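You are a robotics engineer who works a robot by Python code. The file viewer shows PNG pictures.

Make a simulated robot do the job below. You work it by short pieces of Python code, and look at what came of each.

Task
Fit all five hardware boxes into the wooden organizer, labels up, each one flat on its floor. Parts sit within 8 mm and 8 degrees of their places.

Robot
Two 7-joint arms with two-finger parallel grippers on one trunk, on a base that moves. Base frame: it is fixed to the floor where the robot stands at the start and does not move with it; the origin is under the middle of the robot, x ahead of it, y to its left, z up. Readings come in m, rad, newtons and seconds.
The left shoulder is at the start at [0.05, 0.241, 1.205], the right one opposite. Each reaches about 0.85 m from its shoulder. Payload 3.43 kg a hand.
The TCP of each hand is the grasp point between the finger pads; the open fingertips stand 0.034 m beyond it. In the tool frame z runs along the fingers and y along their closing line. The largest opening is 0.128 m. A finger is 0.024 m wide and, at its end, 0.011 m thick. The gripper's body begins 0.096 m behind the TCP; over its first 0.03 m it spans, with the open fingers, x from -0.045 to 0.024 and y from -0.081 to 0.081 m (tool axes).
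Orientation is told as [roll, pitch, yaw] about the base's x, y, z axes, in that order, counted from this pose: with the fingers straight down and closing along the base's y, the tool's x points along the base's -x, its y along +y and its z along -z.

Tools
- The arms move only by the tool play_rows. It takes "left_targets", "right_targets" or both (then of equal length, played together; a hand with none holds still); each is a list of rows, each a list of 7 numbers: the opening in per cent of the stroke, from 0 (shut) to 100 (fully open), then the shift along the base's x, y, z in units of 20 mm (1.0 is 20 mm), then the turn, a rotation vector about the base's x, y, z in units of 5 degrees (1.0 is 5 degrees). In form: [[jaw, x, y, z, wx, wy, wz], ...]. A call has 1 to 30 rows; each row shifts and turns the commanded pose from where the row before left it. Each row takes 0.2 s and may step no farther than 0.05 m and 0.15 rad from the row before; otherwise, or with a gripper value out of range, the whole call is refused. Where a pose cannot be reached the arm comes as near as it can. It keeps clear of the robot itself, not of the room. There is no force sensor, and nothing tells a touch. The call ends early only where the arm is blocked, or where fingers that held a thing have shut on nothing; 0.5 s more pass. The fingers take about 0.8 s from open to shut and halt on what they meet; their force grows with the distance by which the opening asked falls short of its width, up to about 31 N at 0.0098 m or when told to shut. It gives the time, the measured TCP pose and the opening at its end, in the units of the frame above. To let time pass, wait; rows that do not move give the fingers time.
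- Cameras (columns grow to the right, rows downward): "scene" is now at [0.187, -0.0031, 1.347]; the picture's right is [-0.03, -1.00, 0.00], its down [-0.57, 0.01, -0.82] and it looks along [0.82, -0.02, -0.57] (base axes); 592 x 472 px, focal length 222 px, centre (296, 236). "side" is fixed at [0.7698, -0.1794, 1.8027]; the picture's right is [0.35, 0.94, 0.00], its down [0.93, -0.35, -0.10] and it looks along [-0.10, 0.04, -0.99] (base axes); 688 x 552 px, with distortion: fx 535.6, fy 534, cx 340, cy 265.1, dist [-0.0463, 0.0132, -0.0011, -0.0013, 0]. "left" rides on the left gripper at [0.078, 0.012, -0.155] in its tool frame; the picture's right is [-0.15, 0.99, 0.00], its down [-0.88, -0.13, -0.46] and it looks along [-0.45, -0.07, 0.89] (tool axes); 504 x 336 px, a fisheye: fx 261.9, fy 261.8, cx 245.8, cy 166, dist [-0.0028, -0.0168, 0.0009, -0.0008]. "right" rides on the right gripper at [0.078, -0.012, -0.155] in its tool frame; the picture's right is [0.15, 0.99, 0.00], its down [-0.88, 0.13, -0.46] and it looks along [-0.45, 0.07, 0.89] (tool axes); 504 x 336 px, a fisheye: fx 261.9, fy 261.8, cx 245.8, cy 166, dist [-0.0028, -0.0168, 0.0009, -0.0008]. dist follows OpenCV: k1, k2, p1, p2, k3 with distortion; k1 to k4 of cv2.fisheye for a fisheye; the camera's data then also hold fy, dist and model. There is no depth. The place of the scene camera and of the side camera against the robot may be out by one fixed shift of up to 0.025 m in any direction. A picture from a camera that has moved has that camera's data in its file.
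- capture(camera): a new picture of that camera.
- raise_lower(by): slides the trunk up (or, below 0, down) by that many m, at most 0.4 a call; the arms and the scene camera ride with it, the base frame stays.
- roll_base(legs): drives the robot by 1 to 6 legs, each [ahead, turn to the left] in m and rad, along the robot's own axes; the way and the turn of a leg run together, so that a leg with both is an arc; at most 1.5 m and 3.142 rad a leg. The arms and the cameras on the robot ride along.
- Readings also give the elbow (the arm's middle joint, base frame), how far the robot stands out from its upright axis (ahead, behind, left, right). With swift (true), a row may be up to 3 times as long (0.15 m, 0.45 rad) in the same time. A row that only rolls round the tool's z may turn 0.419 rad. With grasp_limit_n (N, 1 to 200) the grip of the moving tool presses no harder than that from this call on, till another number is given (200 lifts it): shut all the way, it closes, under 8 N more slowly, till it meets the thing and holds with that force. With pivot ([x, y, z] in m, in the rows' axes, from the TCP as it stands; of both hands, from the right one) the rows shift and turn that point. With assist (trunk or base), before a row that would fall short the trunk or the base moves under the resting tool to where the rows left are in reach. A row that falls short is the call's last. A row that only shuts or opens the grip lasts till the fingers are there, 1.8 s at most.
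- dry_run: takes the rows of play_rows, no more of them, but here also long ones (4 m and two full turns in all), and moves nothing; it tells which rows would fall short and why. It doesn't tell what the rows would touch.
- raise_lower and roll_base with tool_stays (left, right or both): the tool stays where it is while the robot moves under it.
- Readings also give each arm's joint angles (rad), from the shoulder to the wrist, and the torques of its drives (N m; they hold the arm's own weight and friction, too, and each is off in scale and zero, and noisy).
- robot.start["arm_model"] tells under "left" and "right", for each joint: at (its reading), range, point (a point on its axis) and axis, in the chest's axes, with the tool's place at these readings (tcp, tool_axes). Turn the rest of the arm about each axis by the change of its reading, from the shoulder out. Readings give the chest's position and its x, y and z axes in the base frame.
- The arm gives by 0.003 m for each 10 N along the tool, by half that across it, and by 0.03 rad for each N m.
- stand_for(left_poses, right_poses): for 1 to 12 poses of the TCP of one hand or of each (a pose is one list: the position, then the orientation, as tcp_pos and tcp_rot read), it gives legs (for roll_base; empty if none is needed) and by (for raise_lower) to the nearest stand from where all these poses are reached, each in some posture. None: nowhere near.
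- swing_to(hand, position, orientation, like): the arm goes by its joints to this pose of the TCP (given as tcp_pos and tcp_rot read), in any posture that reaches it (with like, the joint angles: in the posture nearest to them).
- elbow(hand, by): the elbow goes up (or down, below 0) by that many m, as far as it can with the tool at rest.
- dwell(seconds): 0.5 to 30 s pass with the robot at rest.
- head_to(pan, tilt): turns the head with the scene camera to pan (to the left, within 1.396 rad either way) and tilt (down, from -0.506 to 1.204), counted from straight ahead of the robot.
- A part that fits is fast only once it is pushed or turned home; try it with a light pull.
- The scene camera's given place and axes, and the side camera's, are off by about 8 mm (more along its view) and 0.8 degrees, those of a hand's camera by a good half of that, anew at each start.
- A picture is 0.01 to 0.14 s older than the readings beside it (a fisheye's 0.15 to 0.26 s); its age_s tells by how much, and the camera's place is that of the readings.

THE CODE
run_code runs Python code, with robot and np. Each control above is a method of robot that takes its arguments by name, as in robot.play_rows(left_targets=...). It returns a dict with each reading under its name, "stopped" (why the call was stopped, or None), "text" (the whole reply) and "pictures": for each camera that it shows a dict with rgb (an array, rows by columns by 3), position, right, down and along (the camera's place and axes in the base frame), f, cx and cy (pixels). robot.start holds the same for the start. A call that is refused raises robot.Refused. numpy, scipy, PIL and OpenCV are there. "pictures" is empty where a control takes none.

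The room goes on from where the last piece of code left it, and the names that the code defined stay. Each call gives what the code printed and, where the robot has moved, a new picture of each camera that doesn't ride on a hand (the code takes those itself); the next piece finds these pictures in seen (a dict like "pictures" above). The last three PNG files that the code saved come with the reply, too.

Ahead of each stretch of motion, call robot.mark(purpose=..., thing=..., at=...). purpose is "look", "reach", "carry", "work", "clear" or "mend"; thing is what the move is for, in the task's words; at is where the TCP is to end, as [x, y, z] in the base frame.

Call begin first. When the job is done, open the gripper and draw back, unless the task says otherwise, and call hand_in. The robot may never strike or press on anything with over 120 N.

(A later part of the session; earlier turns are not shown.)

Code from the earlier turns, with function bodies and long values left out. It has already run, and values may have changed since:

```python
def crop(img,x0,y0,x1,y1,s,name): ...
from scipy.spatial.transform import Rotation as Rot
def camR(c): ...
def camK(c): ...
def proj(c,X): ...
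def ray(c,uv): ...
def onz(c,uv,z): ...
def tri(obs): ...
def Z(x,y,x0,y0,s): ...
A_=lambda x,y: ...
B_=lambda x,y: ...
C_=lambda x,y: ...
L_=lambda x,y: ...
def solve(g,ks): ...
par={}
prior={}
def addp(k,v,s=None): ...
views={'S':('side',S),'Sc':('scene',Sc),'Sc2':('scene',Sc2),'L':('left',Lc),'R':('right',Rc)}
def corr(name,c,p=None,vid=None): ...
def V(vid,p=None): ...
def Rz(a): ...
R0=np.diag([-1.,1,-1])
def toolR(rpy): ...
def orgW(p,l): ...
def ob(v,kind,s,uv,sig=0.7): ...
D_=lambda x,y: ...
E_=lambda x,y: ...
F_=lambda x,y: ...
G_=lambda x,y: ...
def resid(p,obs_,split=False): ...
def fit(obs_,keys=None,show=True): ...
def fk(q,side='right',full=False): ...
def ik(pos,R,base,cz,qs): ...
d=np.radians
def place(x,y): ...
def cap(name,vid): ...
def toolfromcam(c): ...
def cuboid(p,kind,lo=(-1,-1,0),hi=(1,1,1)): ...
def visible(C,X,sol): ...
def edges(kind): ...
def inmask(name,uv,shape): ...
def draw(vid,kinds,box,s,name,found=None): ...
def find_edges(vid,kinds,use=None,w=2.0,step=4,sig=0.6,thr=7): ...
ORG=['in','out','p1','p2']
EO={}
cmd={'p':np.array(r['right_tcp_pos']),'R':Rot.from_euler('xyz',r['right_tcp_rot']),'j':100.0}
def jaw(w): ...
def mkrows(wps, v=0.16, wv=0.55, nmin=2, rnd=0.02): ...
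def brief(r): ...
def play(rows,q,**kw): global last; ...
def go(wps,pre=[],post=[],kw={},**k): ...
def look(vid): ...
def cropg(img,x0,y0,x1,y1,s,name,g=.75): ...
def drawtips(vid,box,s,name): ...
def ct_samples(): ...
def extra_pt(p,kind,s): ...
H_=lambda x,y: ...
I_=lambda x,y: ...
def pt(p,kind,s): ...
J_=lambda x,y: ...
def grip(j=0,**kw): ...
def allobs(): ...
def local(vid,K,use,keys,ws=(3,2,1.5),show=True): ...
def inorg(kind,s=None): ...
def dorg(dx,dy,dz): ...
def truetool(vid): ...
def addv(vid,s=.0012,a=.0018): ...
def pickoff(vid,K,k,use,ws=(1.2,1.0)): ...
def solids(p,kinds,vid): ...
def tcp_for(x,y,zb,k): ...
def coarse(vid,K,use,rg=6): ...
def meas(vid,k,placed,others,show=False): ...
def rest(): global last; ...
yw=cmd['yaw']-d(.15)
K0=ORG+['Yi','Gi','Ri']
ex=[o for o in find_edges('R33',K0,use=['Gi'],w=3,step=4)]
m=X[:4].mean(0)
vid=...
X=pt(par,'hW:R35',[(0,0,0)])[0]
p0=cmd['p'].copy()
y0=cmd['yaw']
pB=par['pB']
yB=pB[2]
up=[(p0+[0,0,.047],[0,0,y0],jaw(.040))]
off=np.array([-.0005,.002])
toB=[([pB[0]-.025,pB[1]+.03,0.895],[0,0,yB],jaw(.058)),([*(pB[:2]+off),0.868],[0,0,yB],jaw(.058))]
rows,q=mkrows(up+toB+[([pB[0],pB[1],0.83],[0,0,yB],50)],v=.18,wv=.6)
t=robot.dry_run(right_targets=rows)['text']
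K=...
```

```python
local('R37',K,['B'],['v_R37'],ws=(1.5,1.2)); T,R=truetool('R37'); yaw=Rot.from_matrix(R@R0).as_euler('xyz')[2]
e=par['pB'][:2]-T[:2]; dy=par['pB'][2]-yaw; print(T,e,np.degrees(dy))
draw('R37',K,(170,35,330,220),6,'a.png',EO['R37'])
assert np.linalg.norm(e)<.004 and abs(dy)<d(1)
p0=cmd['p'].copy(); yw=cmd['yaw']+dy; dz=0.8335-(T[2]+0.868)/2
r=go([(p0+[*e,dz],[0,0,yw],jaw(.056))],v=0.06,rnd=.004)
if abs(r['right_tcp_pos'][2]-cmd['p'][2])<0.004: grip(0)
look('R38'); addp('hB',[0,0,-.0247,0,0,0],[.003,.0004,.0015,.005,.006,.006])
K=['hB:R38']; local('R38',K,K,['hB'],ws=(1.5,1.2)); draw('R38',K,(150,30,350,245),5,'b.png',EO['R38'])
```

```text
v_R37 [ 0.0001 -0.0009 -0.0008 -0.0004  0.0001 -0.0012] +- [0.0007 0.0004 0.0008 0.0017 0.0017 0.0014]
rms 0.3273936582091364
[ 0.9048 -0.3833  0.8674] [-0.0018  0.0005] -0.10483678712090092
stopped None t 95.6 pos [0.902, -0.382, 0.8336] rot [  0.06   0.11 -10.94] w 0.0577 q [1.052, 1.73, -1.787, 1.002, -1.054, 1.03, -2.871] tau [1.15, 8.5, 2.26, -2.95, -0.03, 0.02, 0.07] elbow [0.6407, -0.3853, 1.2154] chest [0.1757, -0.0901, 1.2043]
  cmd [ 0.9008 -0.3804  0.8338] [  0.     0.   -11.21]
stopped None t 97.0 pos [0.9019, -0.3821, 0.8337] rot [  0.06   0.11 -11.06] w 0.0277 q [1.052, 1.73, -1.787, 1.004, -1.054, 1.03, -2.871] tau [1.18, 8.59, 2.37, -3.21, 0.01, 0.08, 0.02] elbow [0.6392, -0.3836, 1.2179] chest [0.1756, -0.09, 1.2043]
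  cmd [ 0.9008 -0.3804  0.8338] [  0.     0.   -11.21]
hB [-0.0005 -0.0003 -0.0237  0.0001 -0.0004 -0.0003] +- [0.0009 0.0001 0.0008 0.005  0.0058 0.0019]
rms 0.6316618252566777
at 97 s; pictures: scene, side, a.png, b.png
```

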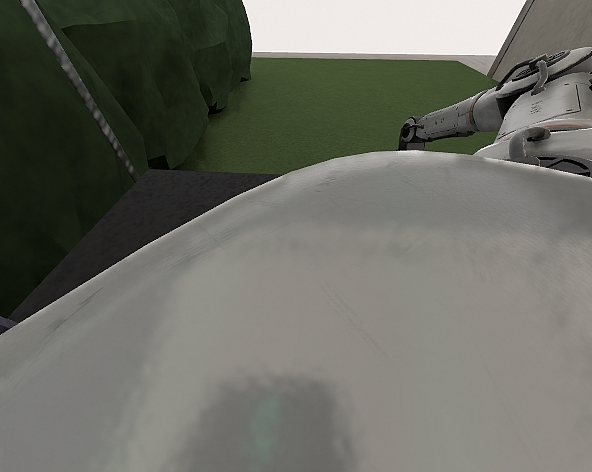

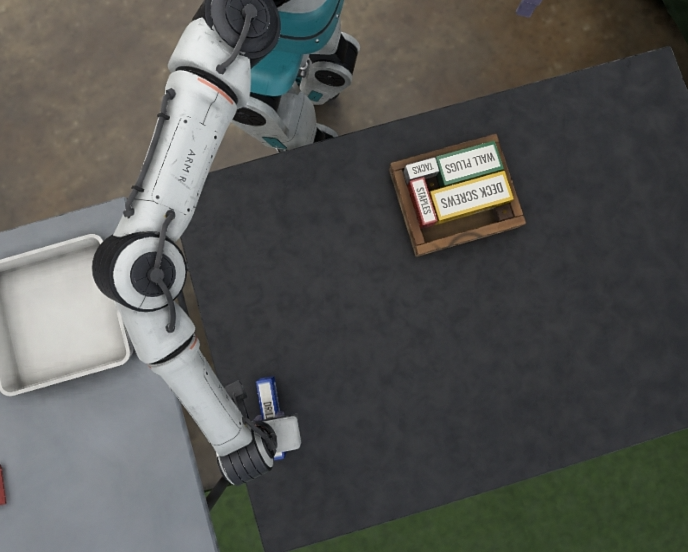

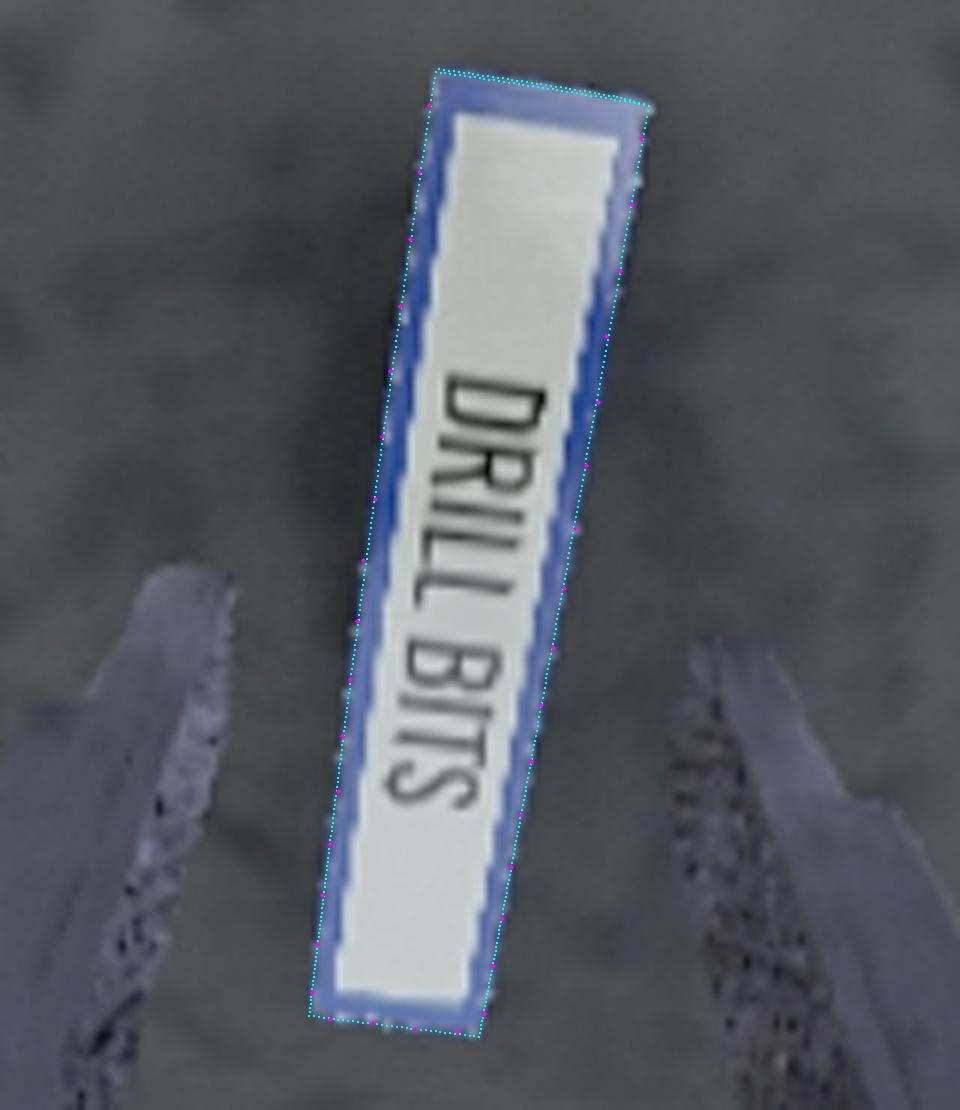

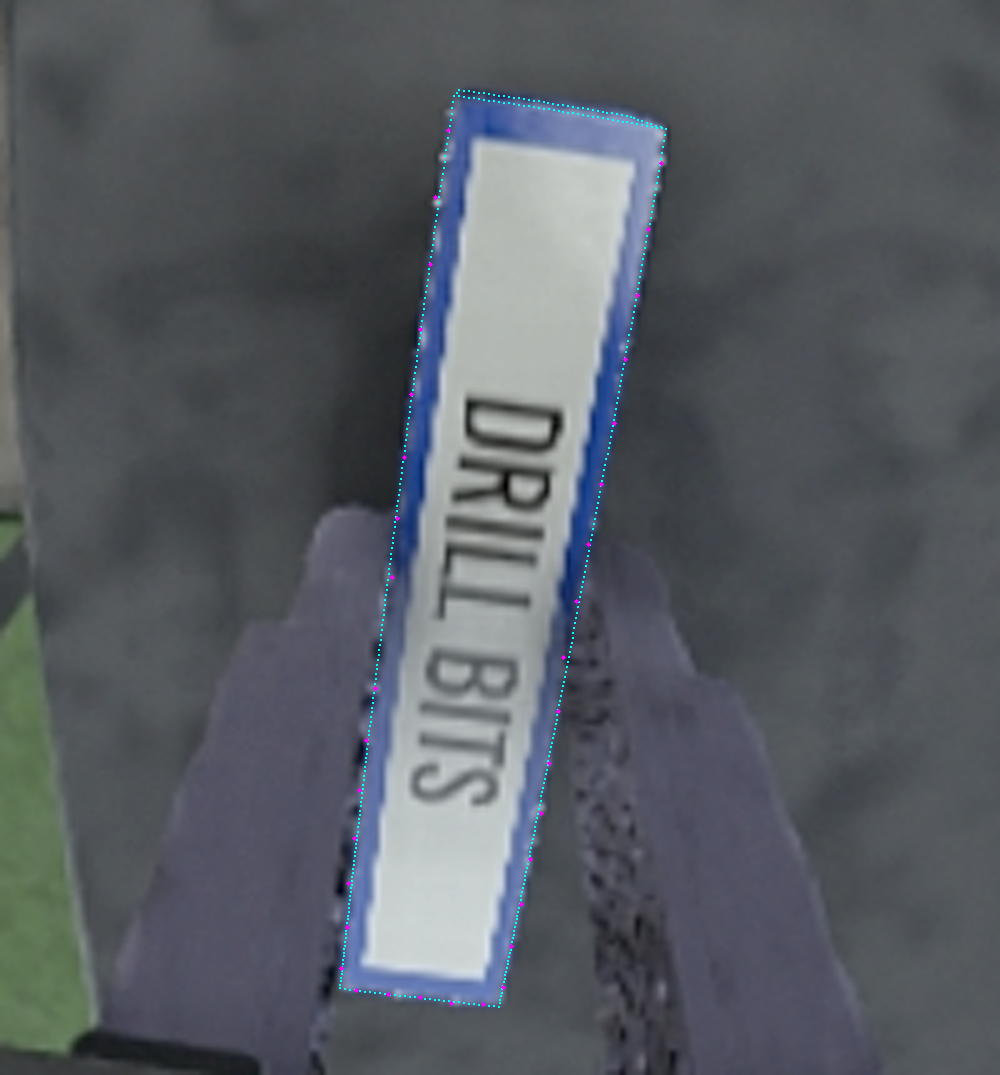

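```python
prior['hB'][0][2]=-.0242; prior['hB'][1][2]=.0007
yw=par['org'][2]-np.pi/2-d(.15)
robot.mark(purpose="carry",thing="drill bits box",at=[float(v) for v in tcp_for(60.3,-15.1,34,'B')])
p0=cmd['p'].copy(); y0=cmd['yaw']
r=go([(p0+[0,0.01,.07],[0,0,y0],0),(tcp_for(85,-40,88,'B'),[0,0,yw],0),(tcp_for(70,-15.8,80,'B'),[0,0,yw],0),(tcp_for(65,-15.8,62,'B'),[0,0,yw],0)],v=0.14,wv=.6,rnd=.01); rest()
par['pGi'][:2]+=dorg(0,1.2,0)[:2]
PL=['Yi','Gi','Ri','Wi']
X,K=meas('R39','B',PL,[]); m=X[:4].mean(0); vid='R39'
draw(vid,K,(60,0,340,250),5,'b.png',EO[vid])
```

```text
stopped None t 102.0 pos [0.6956, 0.0857, 0.8938] rot [ -0.23   0.29 -94.82] w 0.0277 q [1.103, 1.084, -1.222, 1.82, -1.794, 1.553, 0.178] tau [10.12, 3.82, 4.53, 1.04, 0.09, -0.05, -0.09] elbow [0.7011, -0.2143, 1.1388] chest [0.1759, -0.09, 1.2051]
  cmd [0.6959 0.0875 0.8944] [  0.     0.   -95.34]
R39 bottom [[50.9, 60.2, 60.9], [79.3, 60.3, 60.8], [79.9, -88.3, 60.5], [51.5, -88.4, 60.6]] mean [ 65.4162 -14.0836  60.698 ] top [ 65.6023 -14.1984 108.6975] n 123 rms 0.76 v [ 0.0003  0.0026 -0.0015 -0.      0.0012 -0.0001] h [-0.001  -0.0002 -0.0237  0.0004 -0.0005 -0.0006]
   yaw err 0.25199106714478603
at 102 s; pictures: scene, side, b.png
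```

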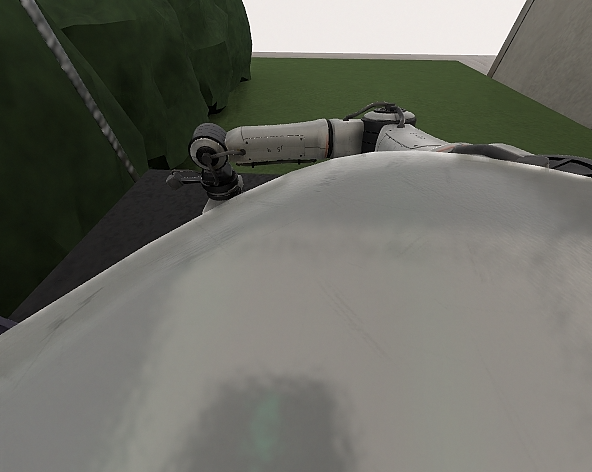

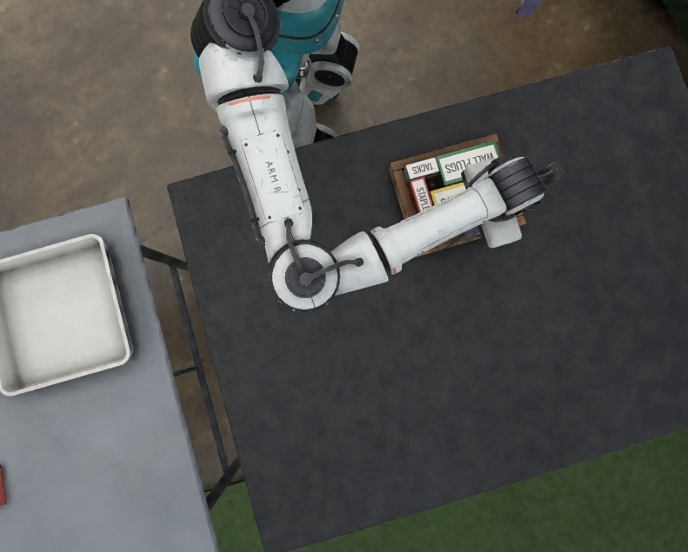

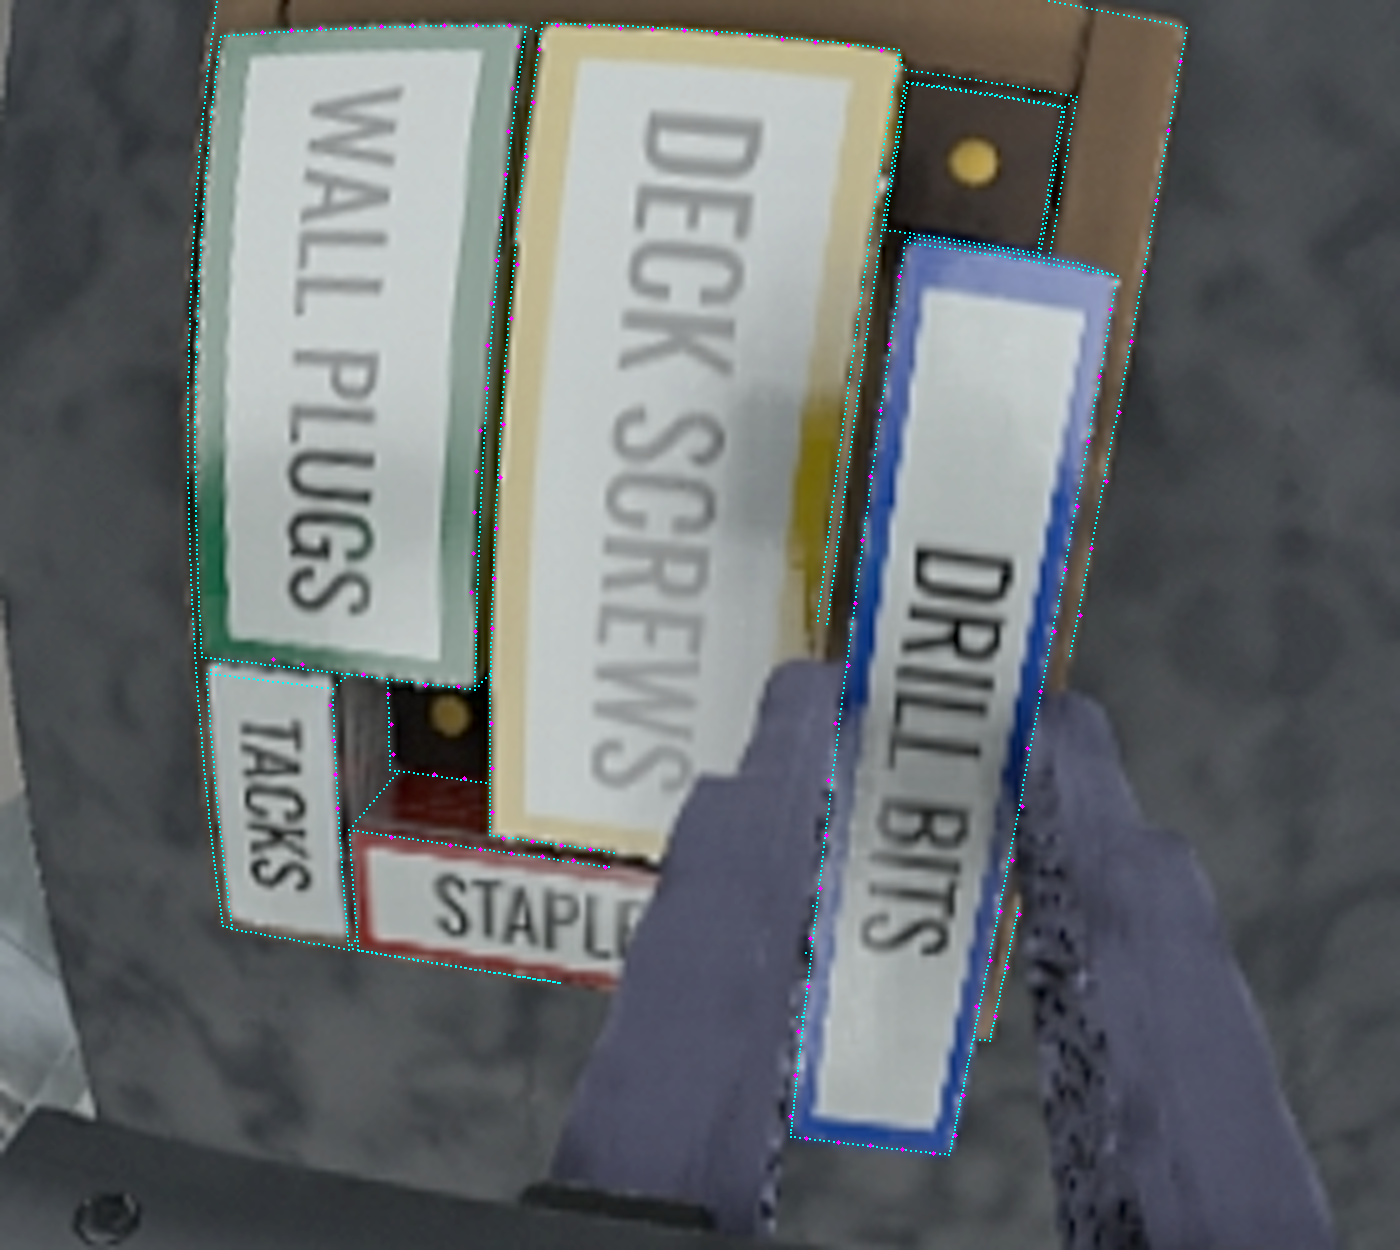

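```python
p0=cmd['p'].copy(); yw=cmd['yaw']-d(.25)
r=go([(p0+dorg(-5.4,-.9,-6),[0,0,yw],0),(p0+dorg(-5.4,-.9,-12.5),[0,0,yw],0)],v=0.025,rnd=.001); rest()
X,K=meas('R40','B',PL,[]); m=X[:4].mean(0); vid='R40'
draw(vid,K,(60,0,340,250),5,'b.png',EO[vid]); draw(vid,K,(215,5,305,85),12,'a.png'); cropg(views[vid][1]['rgb'],215,5,305,85,12,'c.png',.55)
```

```text
stopped None t 103.8 pos [0.6902, 0.0847, 0.8804] rot [ -0.11   0.23 -95.34] w 0.0277 q [1.079, 1.077, -1.232, 1.826, -1.813, 1.527, 0.199] tau [10.15, 2.94, 4.51, 0.58, 0.01, -0.05, 0.02] elbow [0.7003, -0.2187, 1.1349] chest [0.1759, -0.09, 1.2051]
  cmd [0.6905 0.087  0.8819] [  0.     0.   -95.59]
R40 bottom [[46.2, 59.8, 47.8], [74.6, 59.8, 47.7], [74.5, -88.8, 47.6], [46.1, -88.8, 47.7]] mean [ 60.3401 -14.4953  47.7058] top [ 60.5476 -14.5242  95.7054] n 101 rms 0.71 v [ 0.0003  0.001  -0.0008 -0.0008  0.0009  0.0002] h [-0.0007 -0.     -0.0239  0.0002 -0.0016  0.001 ]
   yaw err -0.0623791217847014
at 104 s; pictures: scene, side, b.png, a.png, c.png
```

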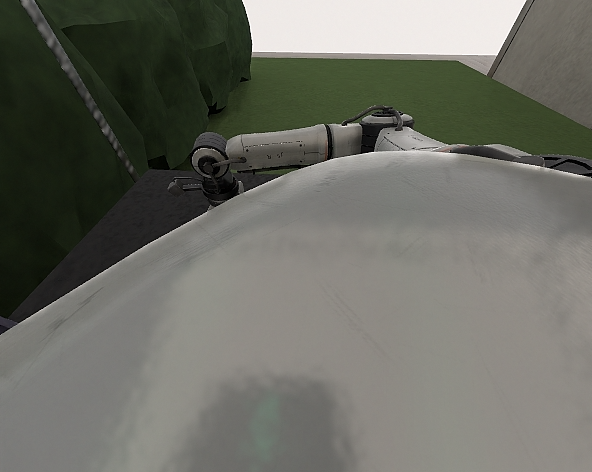

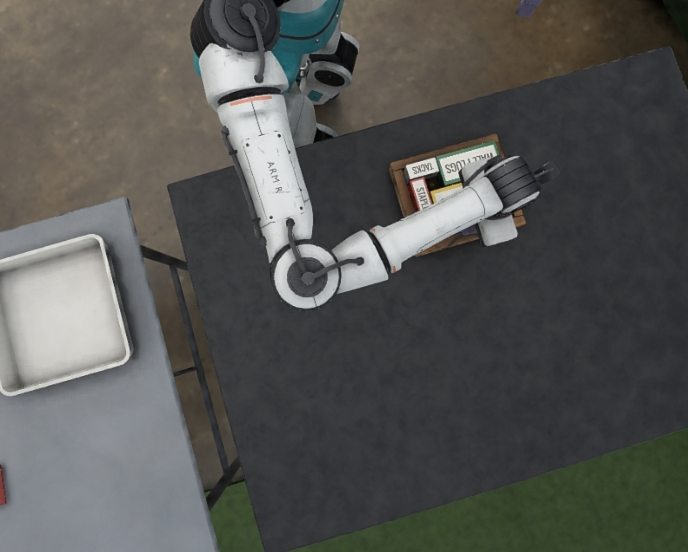

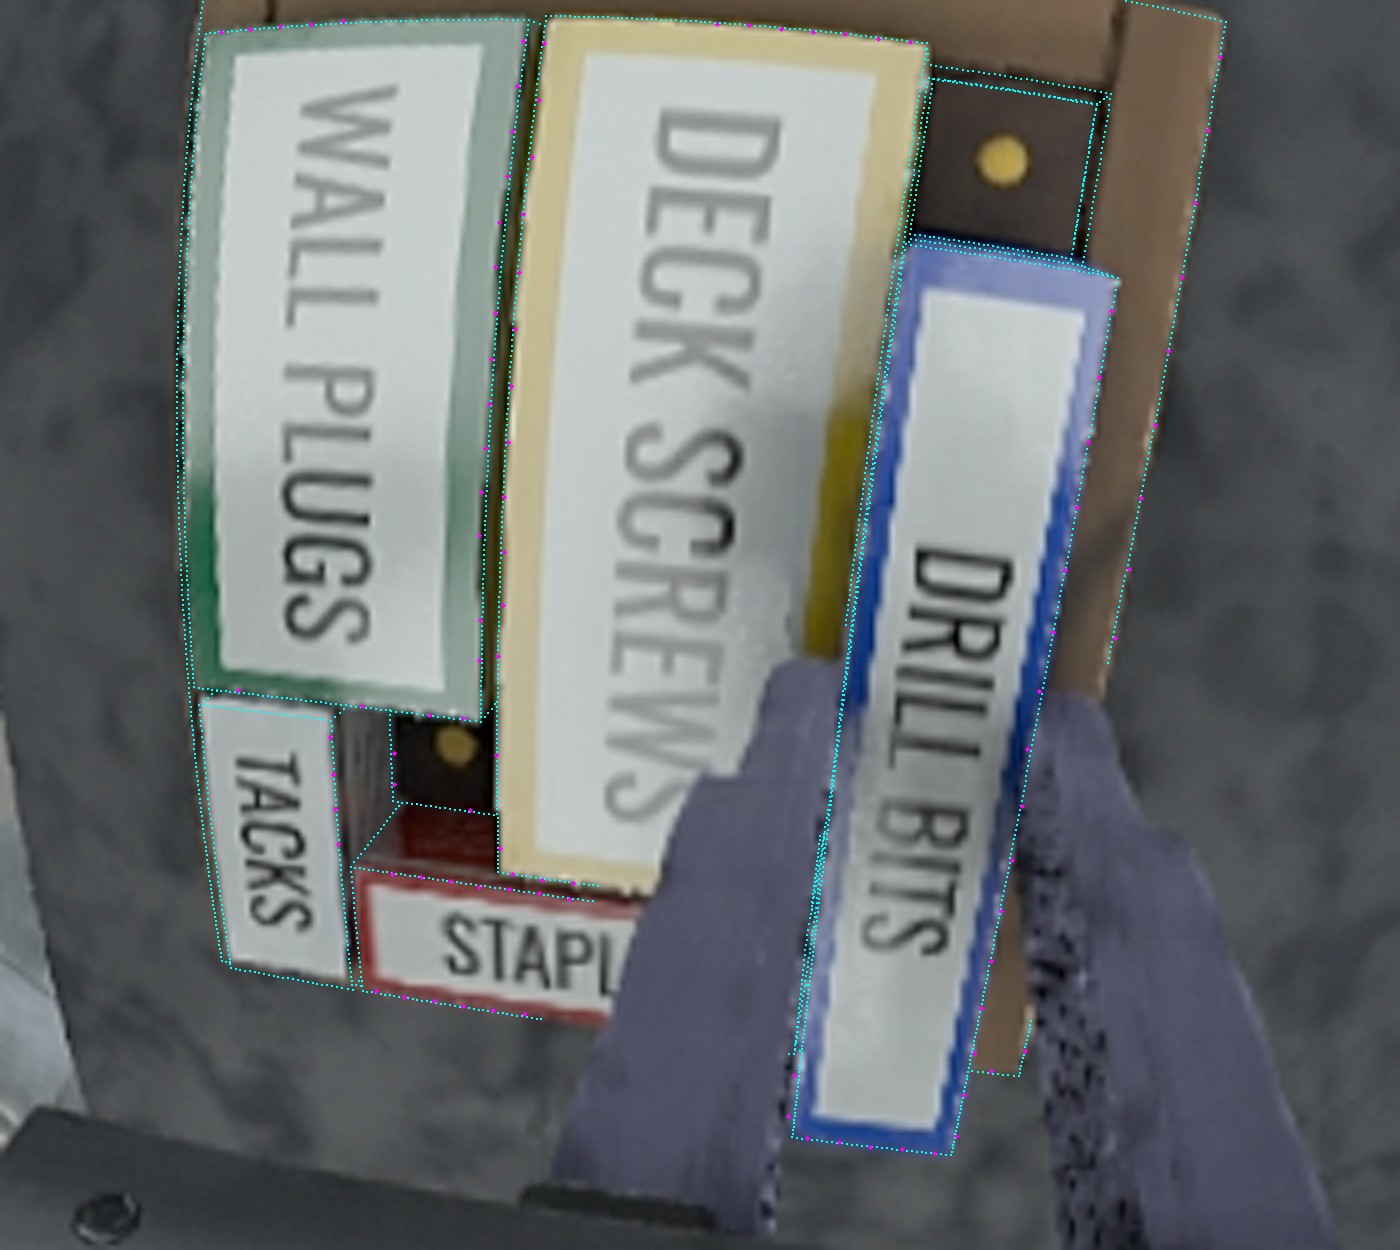

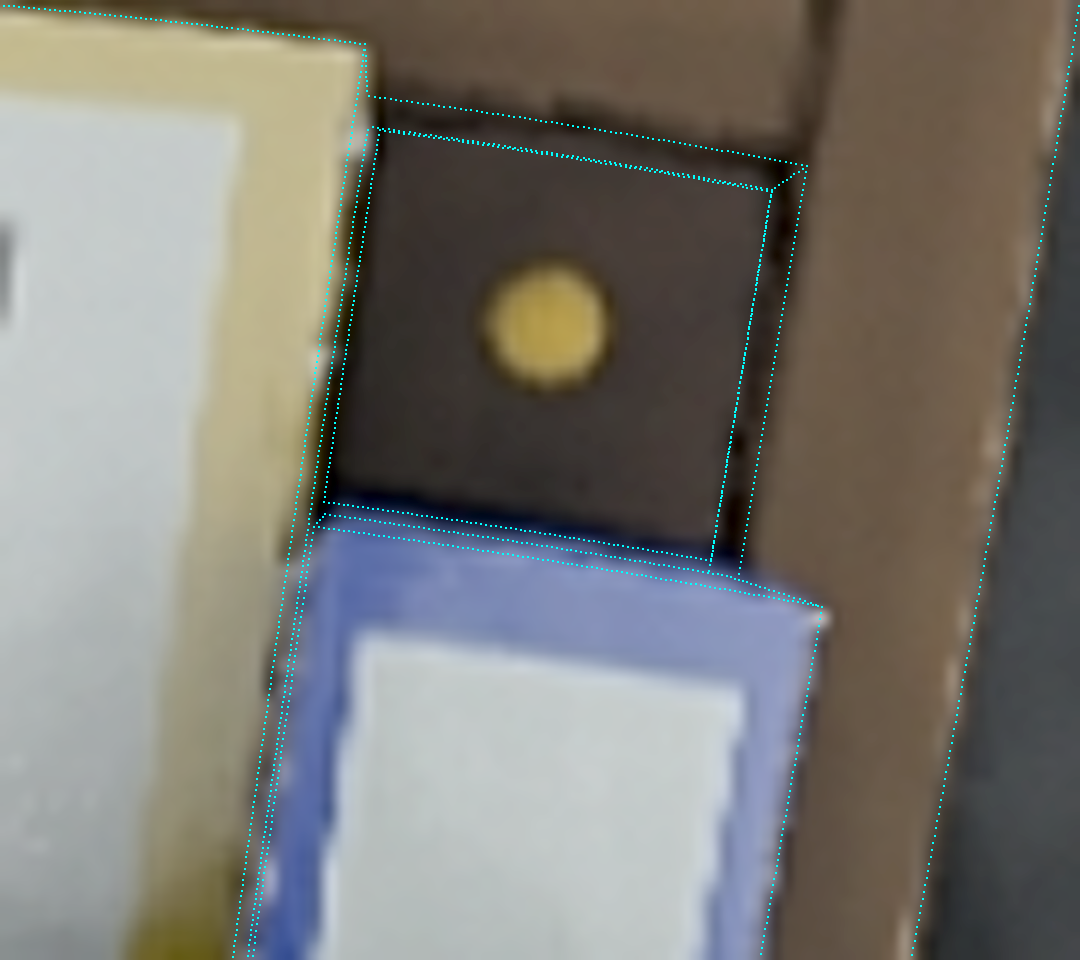

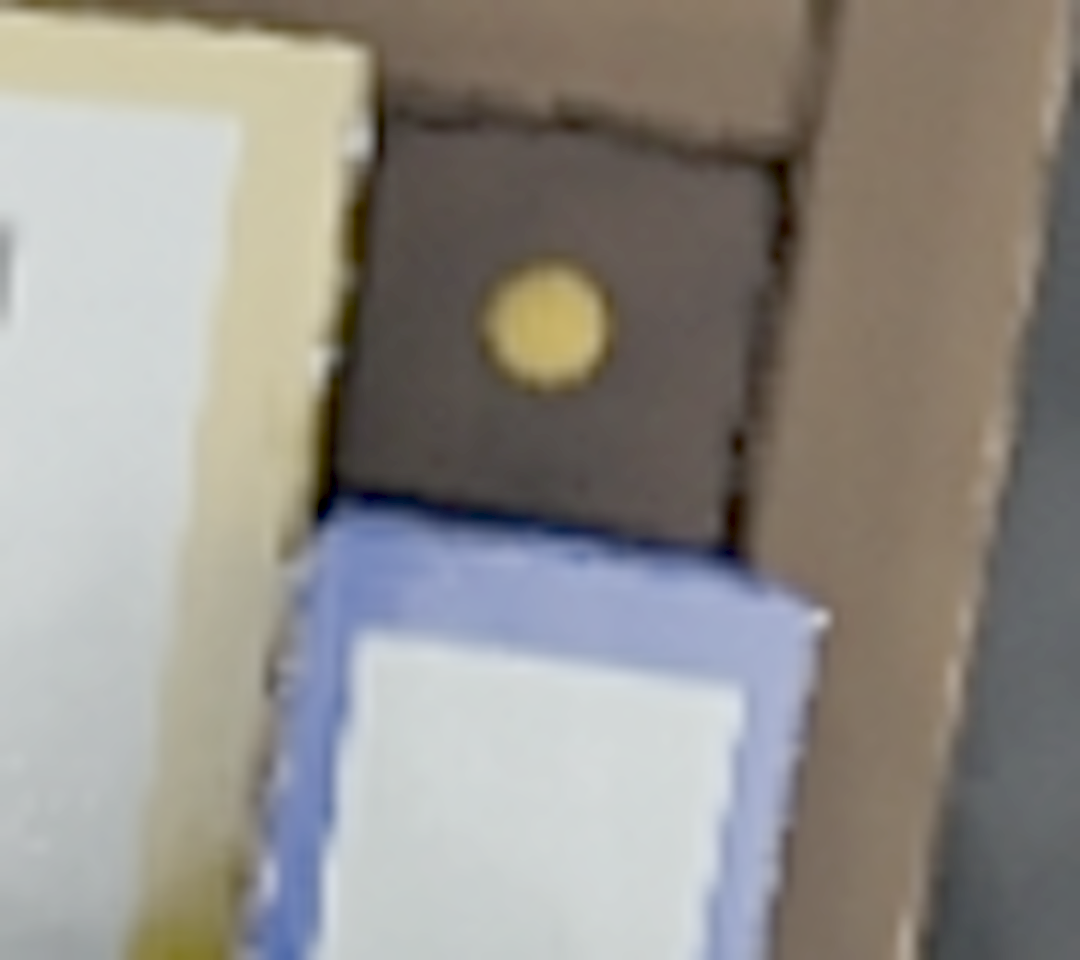

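```python
p0=cmd['p'].copy(); yw=cmd['yaw']
r=go([(p0+dorg(-.3,-.5,-1),[0,0,yw],0),(p0+dorg(-.3,-.5,-7),[0,0,yw],0)],v=0.012,rnd=.0003); rest()
X,K=meas('R41','B',PL,[]); m=X[:4].mean(0); vid='R41'
if m[2]<42.3 and np.ptp(X[:4,2])<1:
    r=go([(cmd['p']+dorg(0,0,33.8-m[2]),[0,0,yw],0)],v=0.02); rest()
    X,K=meas('R42','B',PL,[]); vid='R42'
draw(vid,K,(60,0,340,250),5,'b.png',EO[vid])
```

```text
stopped None t 105.6 pos [0.6903, 0.0859, 0.8748] rot [ -0.11   0.11 -95.34] w 0.0277 q [1.068, 1.072, -1.237, 1.819, -1.824, 1.515, 0.197] tau [10.07, 3.32, 4.33, 0.96, 0.0, 0.0, 0.02] elbow [0.7037, -0.2147, 1.1338] chest [0.1759, -0.0899, 1.2051]
  cmd [0.6901 0.0866 0.8749] [  0.     0.   -95.59]
R41 bottom [[45.9, 59.5, 41.0], [74.3, 59.5, 40.9], [74.4, -89.1, 40.4], [46.0, -89.1, 40.4]] mean [ 60.1241 -14.8269  40.6647] top [ 60.2266 -14.9995  88.6643] n 96 rms 0.75 v [ 0.0005  0.0012 -0.0005 -0.0008  0.0014  0.    ] h [-0.0003  0.0001 -0.0243  0.0001  0.0001  0.0041]
   yaw err 0.0569067700318584
stopped None t 107.2 pos [0.6893, 0.0861, 0.8667] rot [ -0.11   0.11 -95.34] w 0.0277 q [1.056, 1.068, -1.244, 1.813, -1.834, 1.499, 0.197] tau [10.03, 3.34, 4.34, 1.05, 0.08, -0.01, 0.02] elbow [0.7017, -0.2143, 1.1299] chest [0.1758, -0.09, 1.2051]
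  cmd [0.6901 0.0866 0.8681] [  0.     0.   -95.59]
R42 bottom [[45.3, 58.9, 33.6], [73.7, 58.9, 33.5], [73.6, -89.7, 32.9], [45.2, -89.7, 33.0]] mean [ 59.4618 -15.3714  33.2724] top [ 59.5994 -15.5695  81.2718] n 95 rms 0.76 v [-0.      0.0014 -0.0029 -0.0002  0.0011 -0.0006] h [-0.0004  0.0002 -0.0243 -0.0001  0.0001  0.0038]
   yaw err -0.014785026199660933
at 108 s; pictures: scene, side, b.png
```

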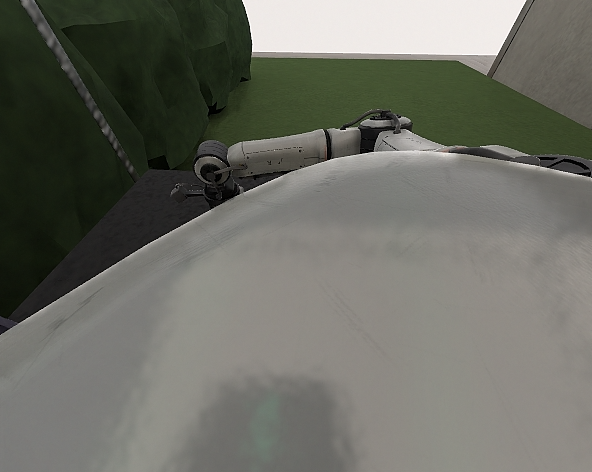

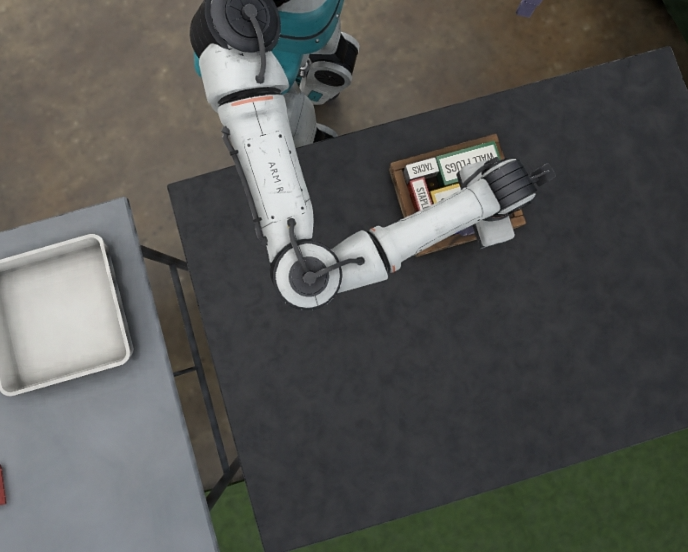

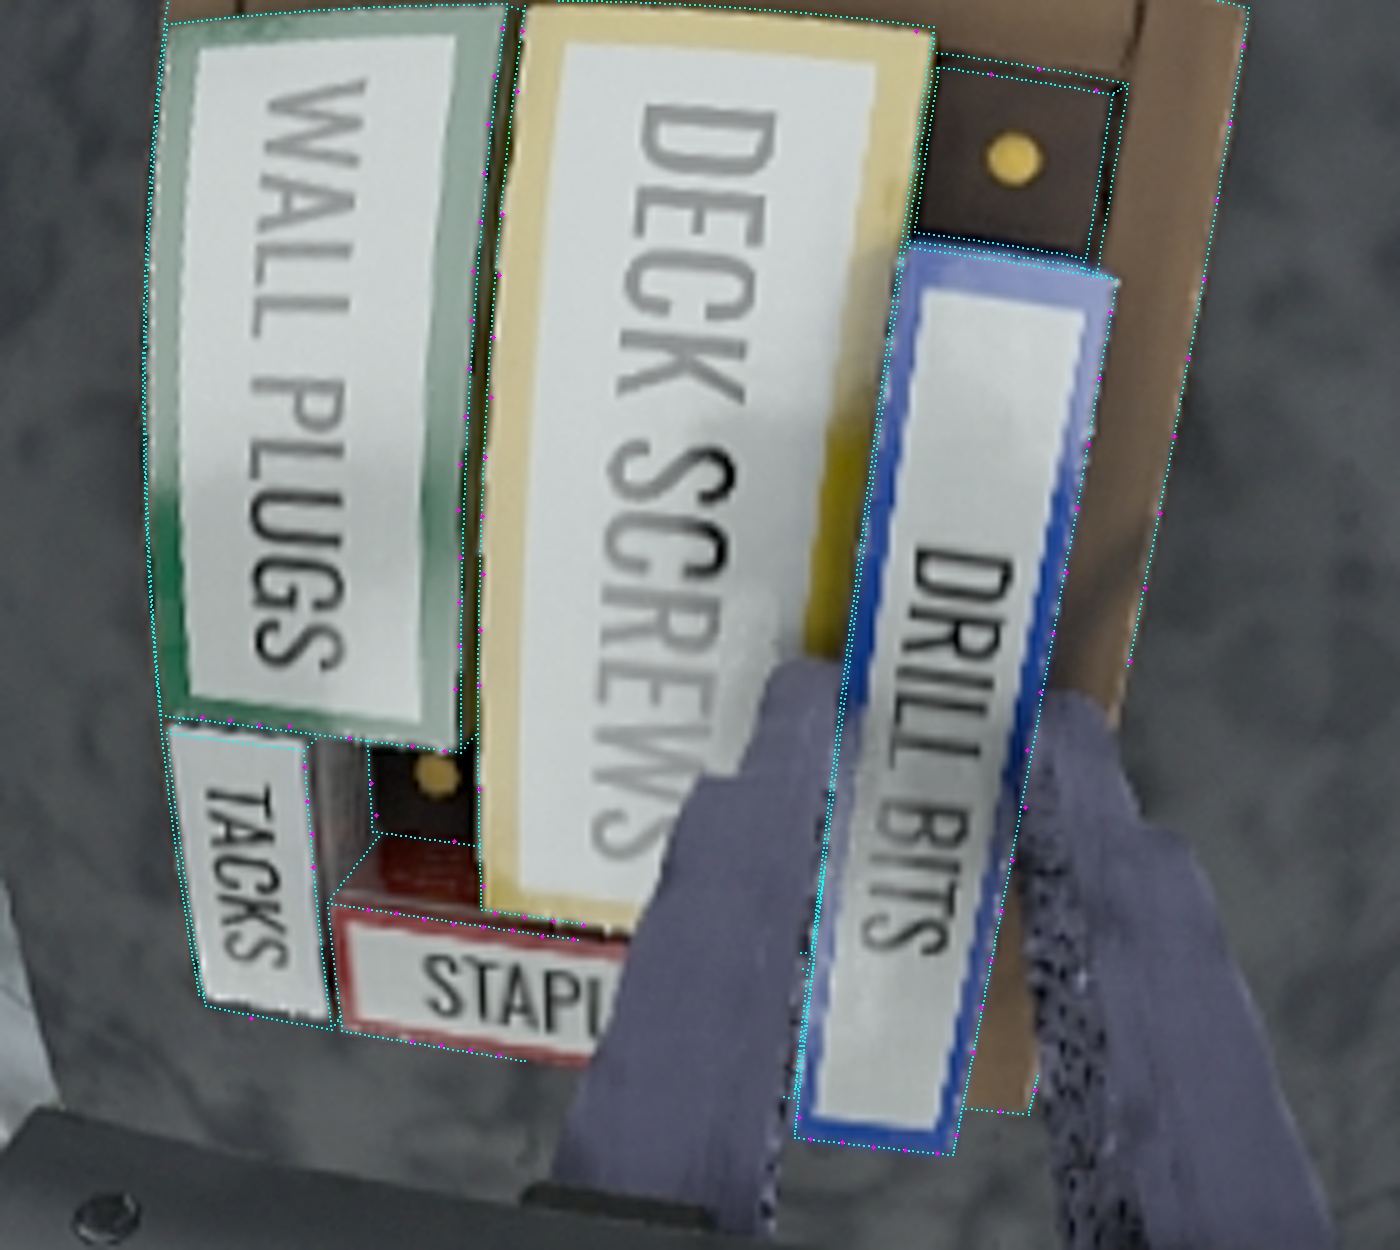

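```python
X=pt(par,'hB:R42',[(0,0,0)])[0]; addp('pBi',[X[0],X[1],par['org'][2]+np.pi/2],[.005,.005,.03])
p0=cmd['p'].copy(); y0=cmd['yaw']
up=[(p0+[0,0,.02],[0,0,y0],jaw(.05)),(p0+[-.035,.02,.09],[0,0,y0],100)]
robot.mark(purpose="clear",thing="drill bits box",at=[float(v) for v in up[-1][0]])
cmd['j']=jaw(.035); go(up,pre=[[jaw(.035),0,0,0,0,0,0]],v=.09,rnd=.01); rest(); look('R43')
PL=['Yi','Gi','Ri','Wi','Bi']; K=ORG+PL
coarse('R43',K,K); local('R43',K,K,['v_R43']+['p'+k for k in PL],ws=(1.5,1.2))
ideal={'Yi':(15,15),'Gi':(-45,30),'Ri':(0,-75),'Wi':(-60,-60),'Bi':(60,-15)}
for k in PL: print(k,np.round(inorg(k)[:4,:2].mean(0)-ideal[k],1),round((np.degrees(par['p'+k][2]-par['org'][2])+45)%90-45,2))
draw('R43',K,(100,0,380,250),5,'b.png'); cropg(views['R43'][1]['rgb'],100,0,380,250,4,'a.png')
```

```text
stopped None t 110.7 pos [0.6532, 0.1043, 0.957] rot [  0.17   0.06 -95.51] w 0.1282 q [1.246, 1.012, -1.203, 1.915, -1.707, 1.71, 0.347] tau [9.62, 1.26, 3.8, -0.08, 0.04, 0.04, -0.06] elbow [0.7095, -0.1898, 1.1511] chest [0.1756, -0.09, 1.2045]
  cmd [0.6551 0.1066 0.9581] [  0.     0.   -95.59]
v_R43 [ 0.0001  0.0002 -0.001   0.0003  0.0001 -0.0017] +- [0.0006 0.0005 0.0005 0.0016 0.0016 0.0014]
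pYi [ 0.65    0.1208 -1.6627] +- [0.0004 0.0003 0.006 ]
pGi [0.5906 0.1415 1.4778] +- [0.0003 0.0004 0.0062]
pRi [ 0.6275  0.0317 -0.0933] +- [0.0009 0.0009 0.0254]
pWi [0.5676 0.0524 1.4954] +- [0.0006 0.005  0.0154]
pBi [0.6905 0.0861 1.4756] +- [0.0005 0.005  0.0044]
rms 0.3984629101290128
Yi [0.6 0.6] -0.08
Gi [-0.4  0.7] -0.14
Ri [ 1.3 -0.3] -0.15
Wi [-0.2 -0.1] 0.87
Bi [-0.9 -0.4] -0.26
at 111 s; pictures: scene, side, b.png, a.png
```

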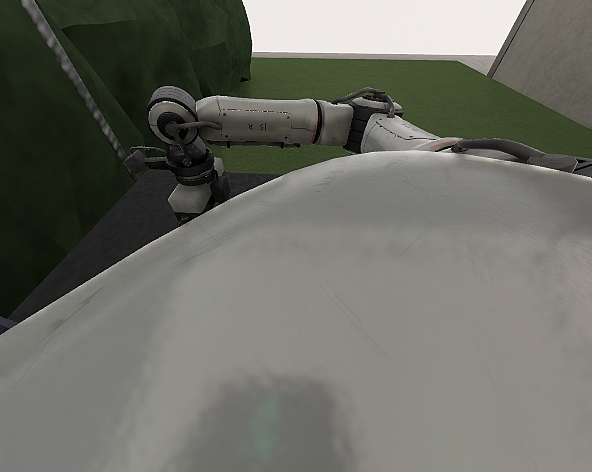

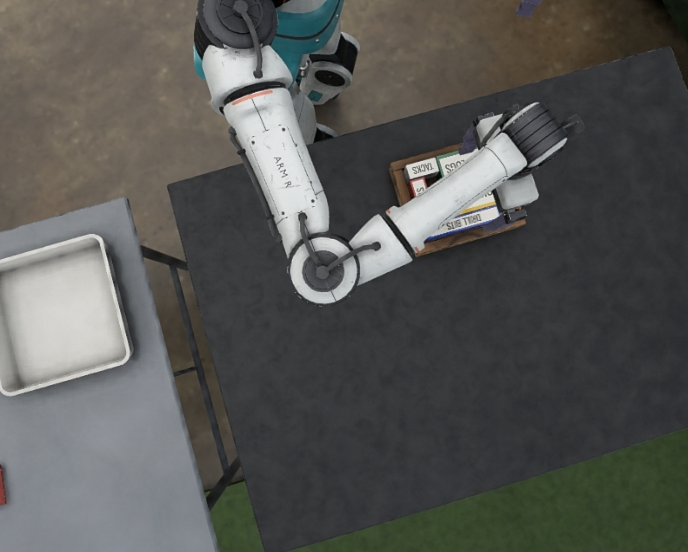

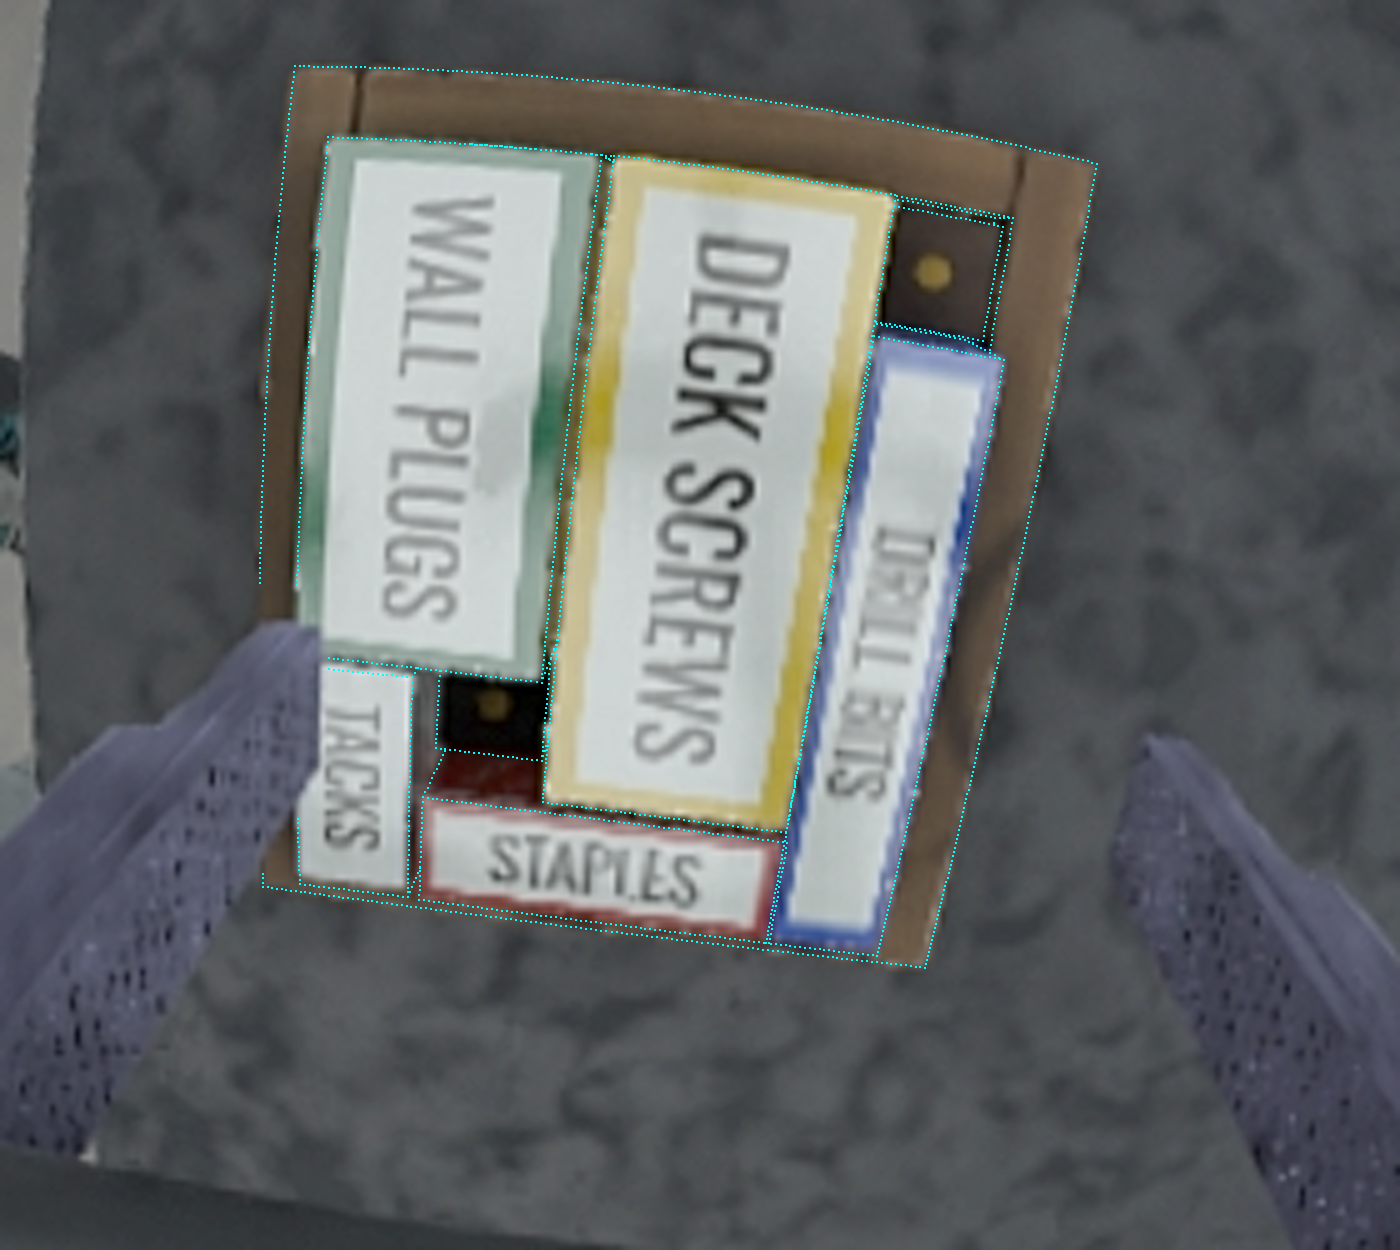

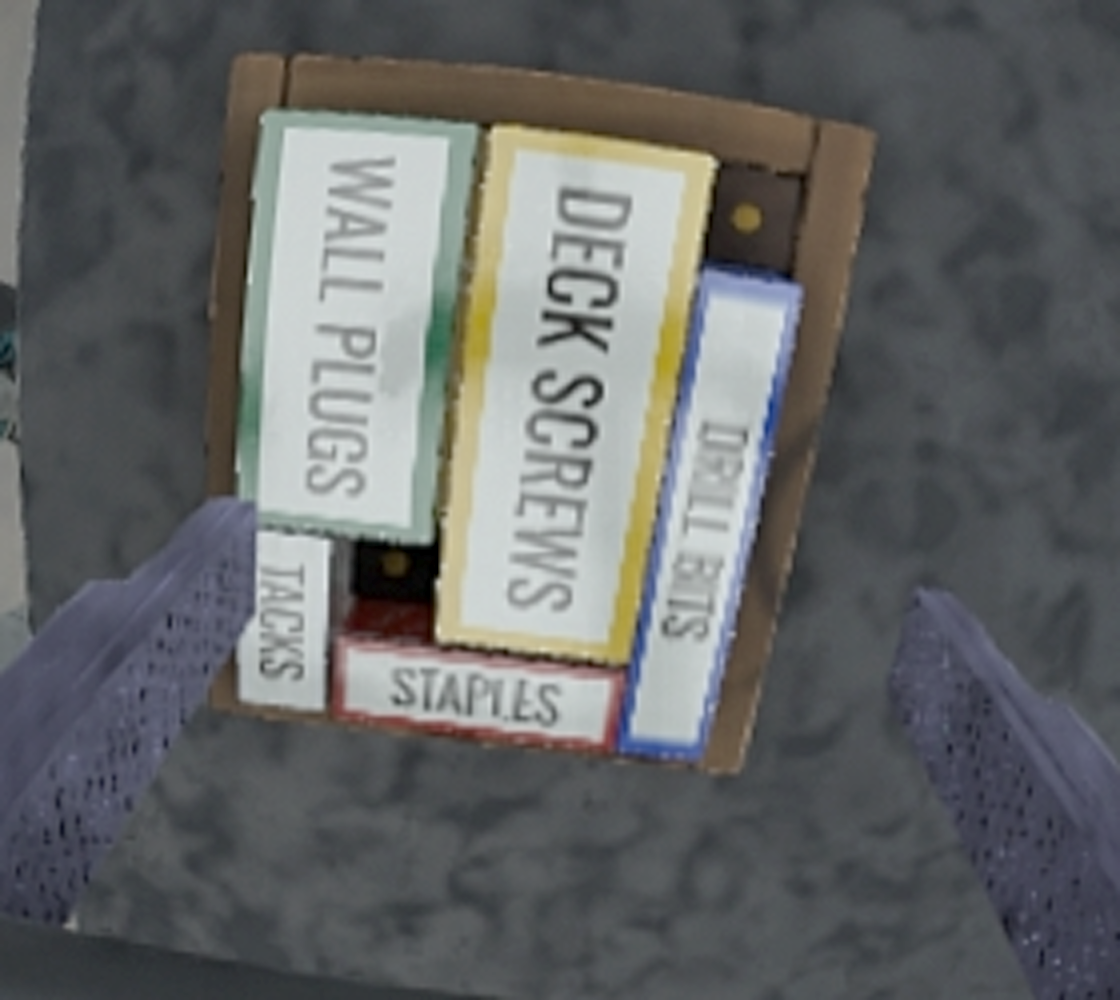

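```python
tg=[0.70,-0.10,1.0]
robot.mark(purpose="clear",thing="wooden organizer",at=tg)
go([(tg,[0,0,cmd['yaw']],100)],v=.16); rest()
cap('side','S6'); look('R44'); coarse('R44',K,K); local('R44',K,K,['v_R44'],ws=(1.5,1.2))
draw('S6',K,(375,120,540,270),6,'a.png'); draw('R44',K,(60,0,380,140),4,'b.png')
cap('left','L4'); u=proj(V('L4'),[[.633,.107,.81]])[0]; print(u)
x0,y0=int(np.clip(u[0]-80,0,344)),int(np.clip(u[1]-80,0,176)); draw('L4',K,(x0,y0,x0+160,y0+160),6,'c.png')
```

```text
stopped None t 113.6 pos [0.7003, -0.1023, 0.999] rot [  0.17   0.17 -95.23] w 0.1282 q [1.18, 1.785, -1.117, 2.208, -1.464, 1.576, -0.073] tau [2.91, 3.52, 3.59, -1.43, -0.01, 0.09, 0.04] elbow [0.6322, -0.3941, 1.2287] chest [0.1757, -0.09, 1.2045]
  cmd [ 0.7 -0.1  1. ] [  0.     0.   -95.59]
v_R44 [-0.      0.0001 -0.0012  0.0004 -0.0004  0.0002] +- [0.0006 0.0006 0.0009 0.0016 0.0016 0.0017]
rms 0.7443771792024878
[ 53.3929 126.8593]
at 114 s; pictures: scene, side, a.png, b.png, c.png
```

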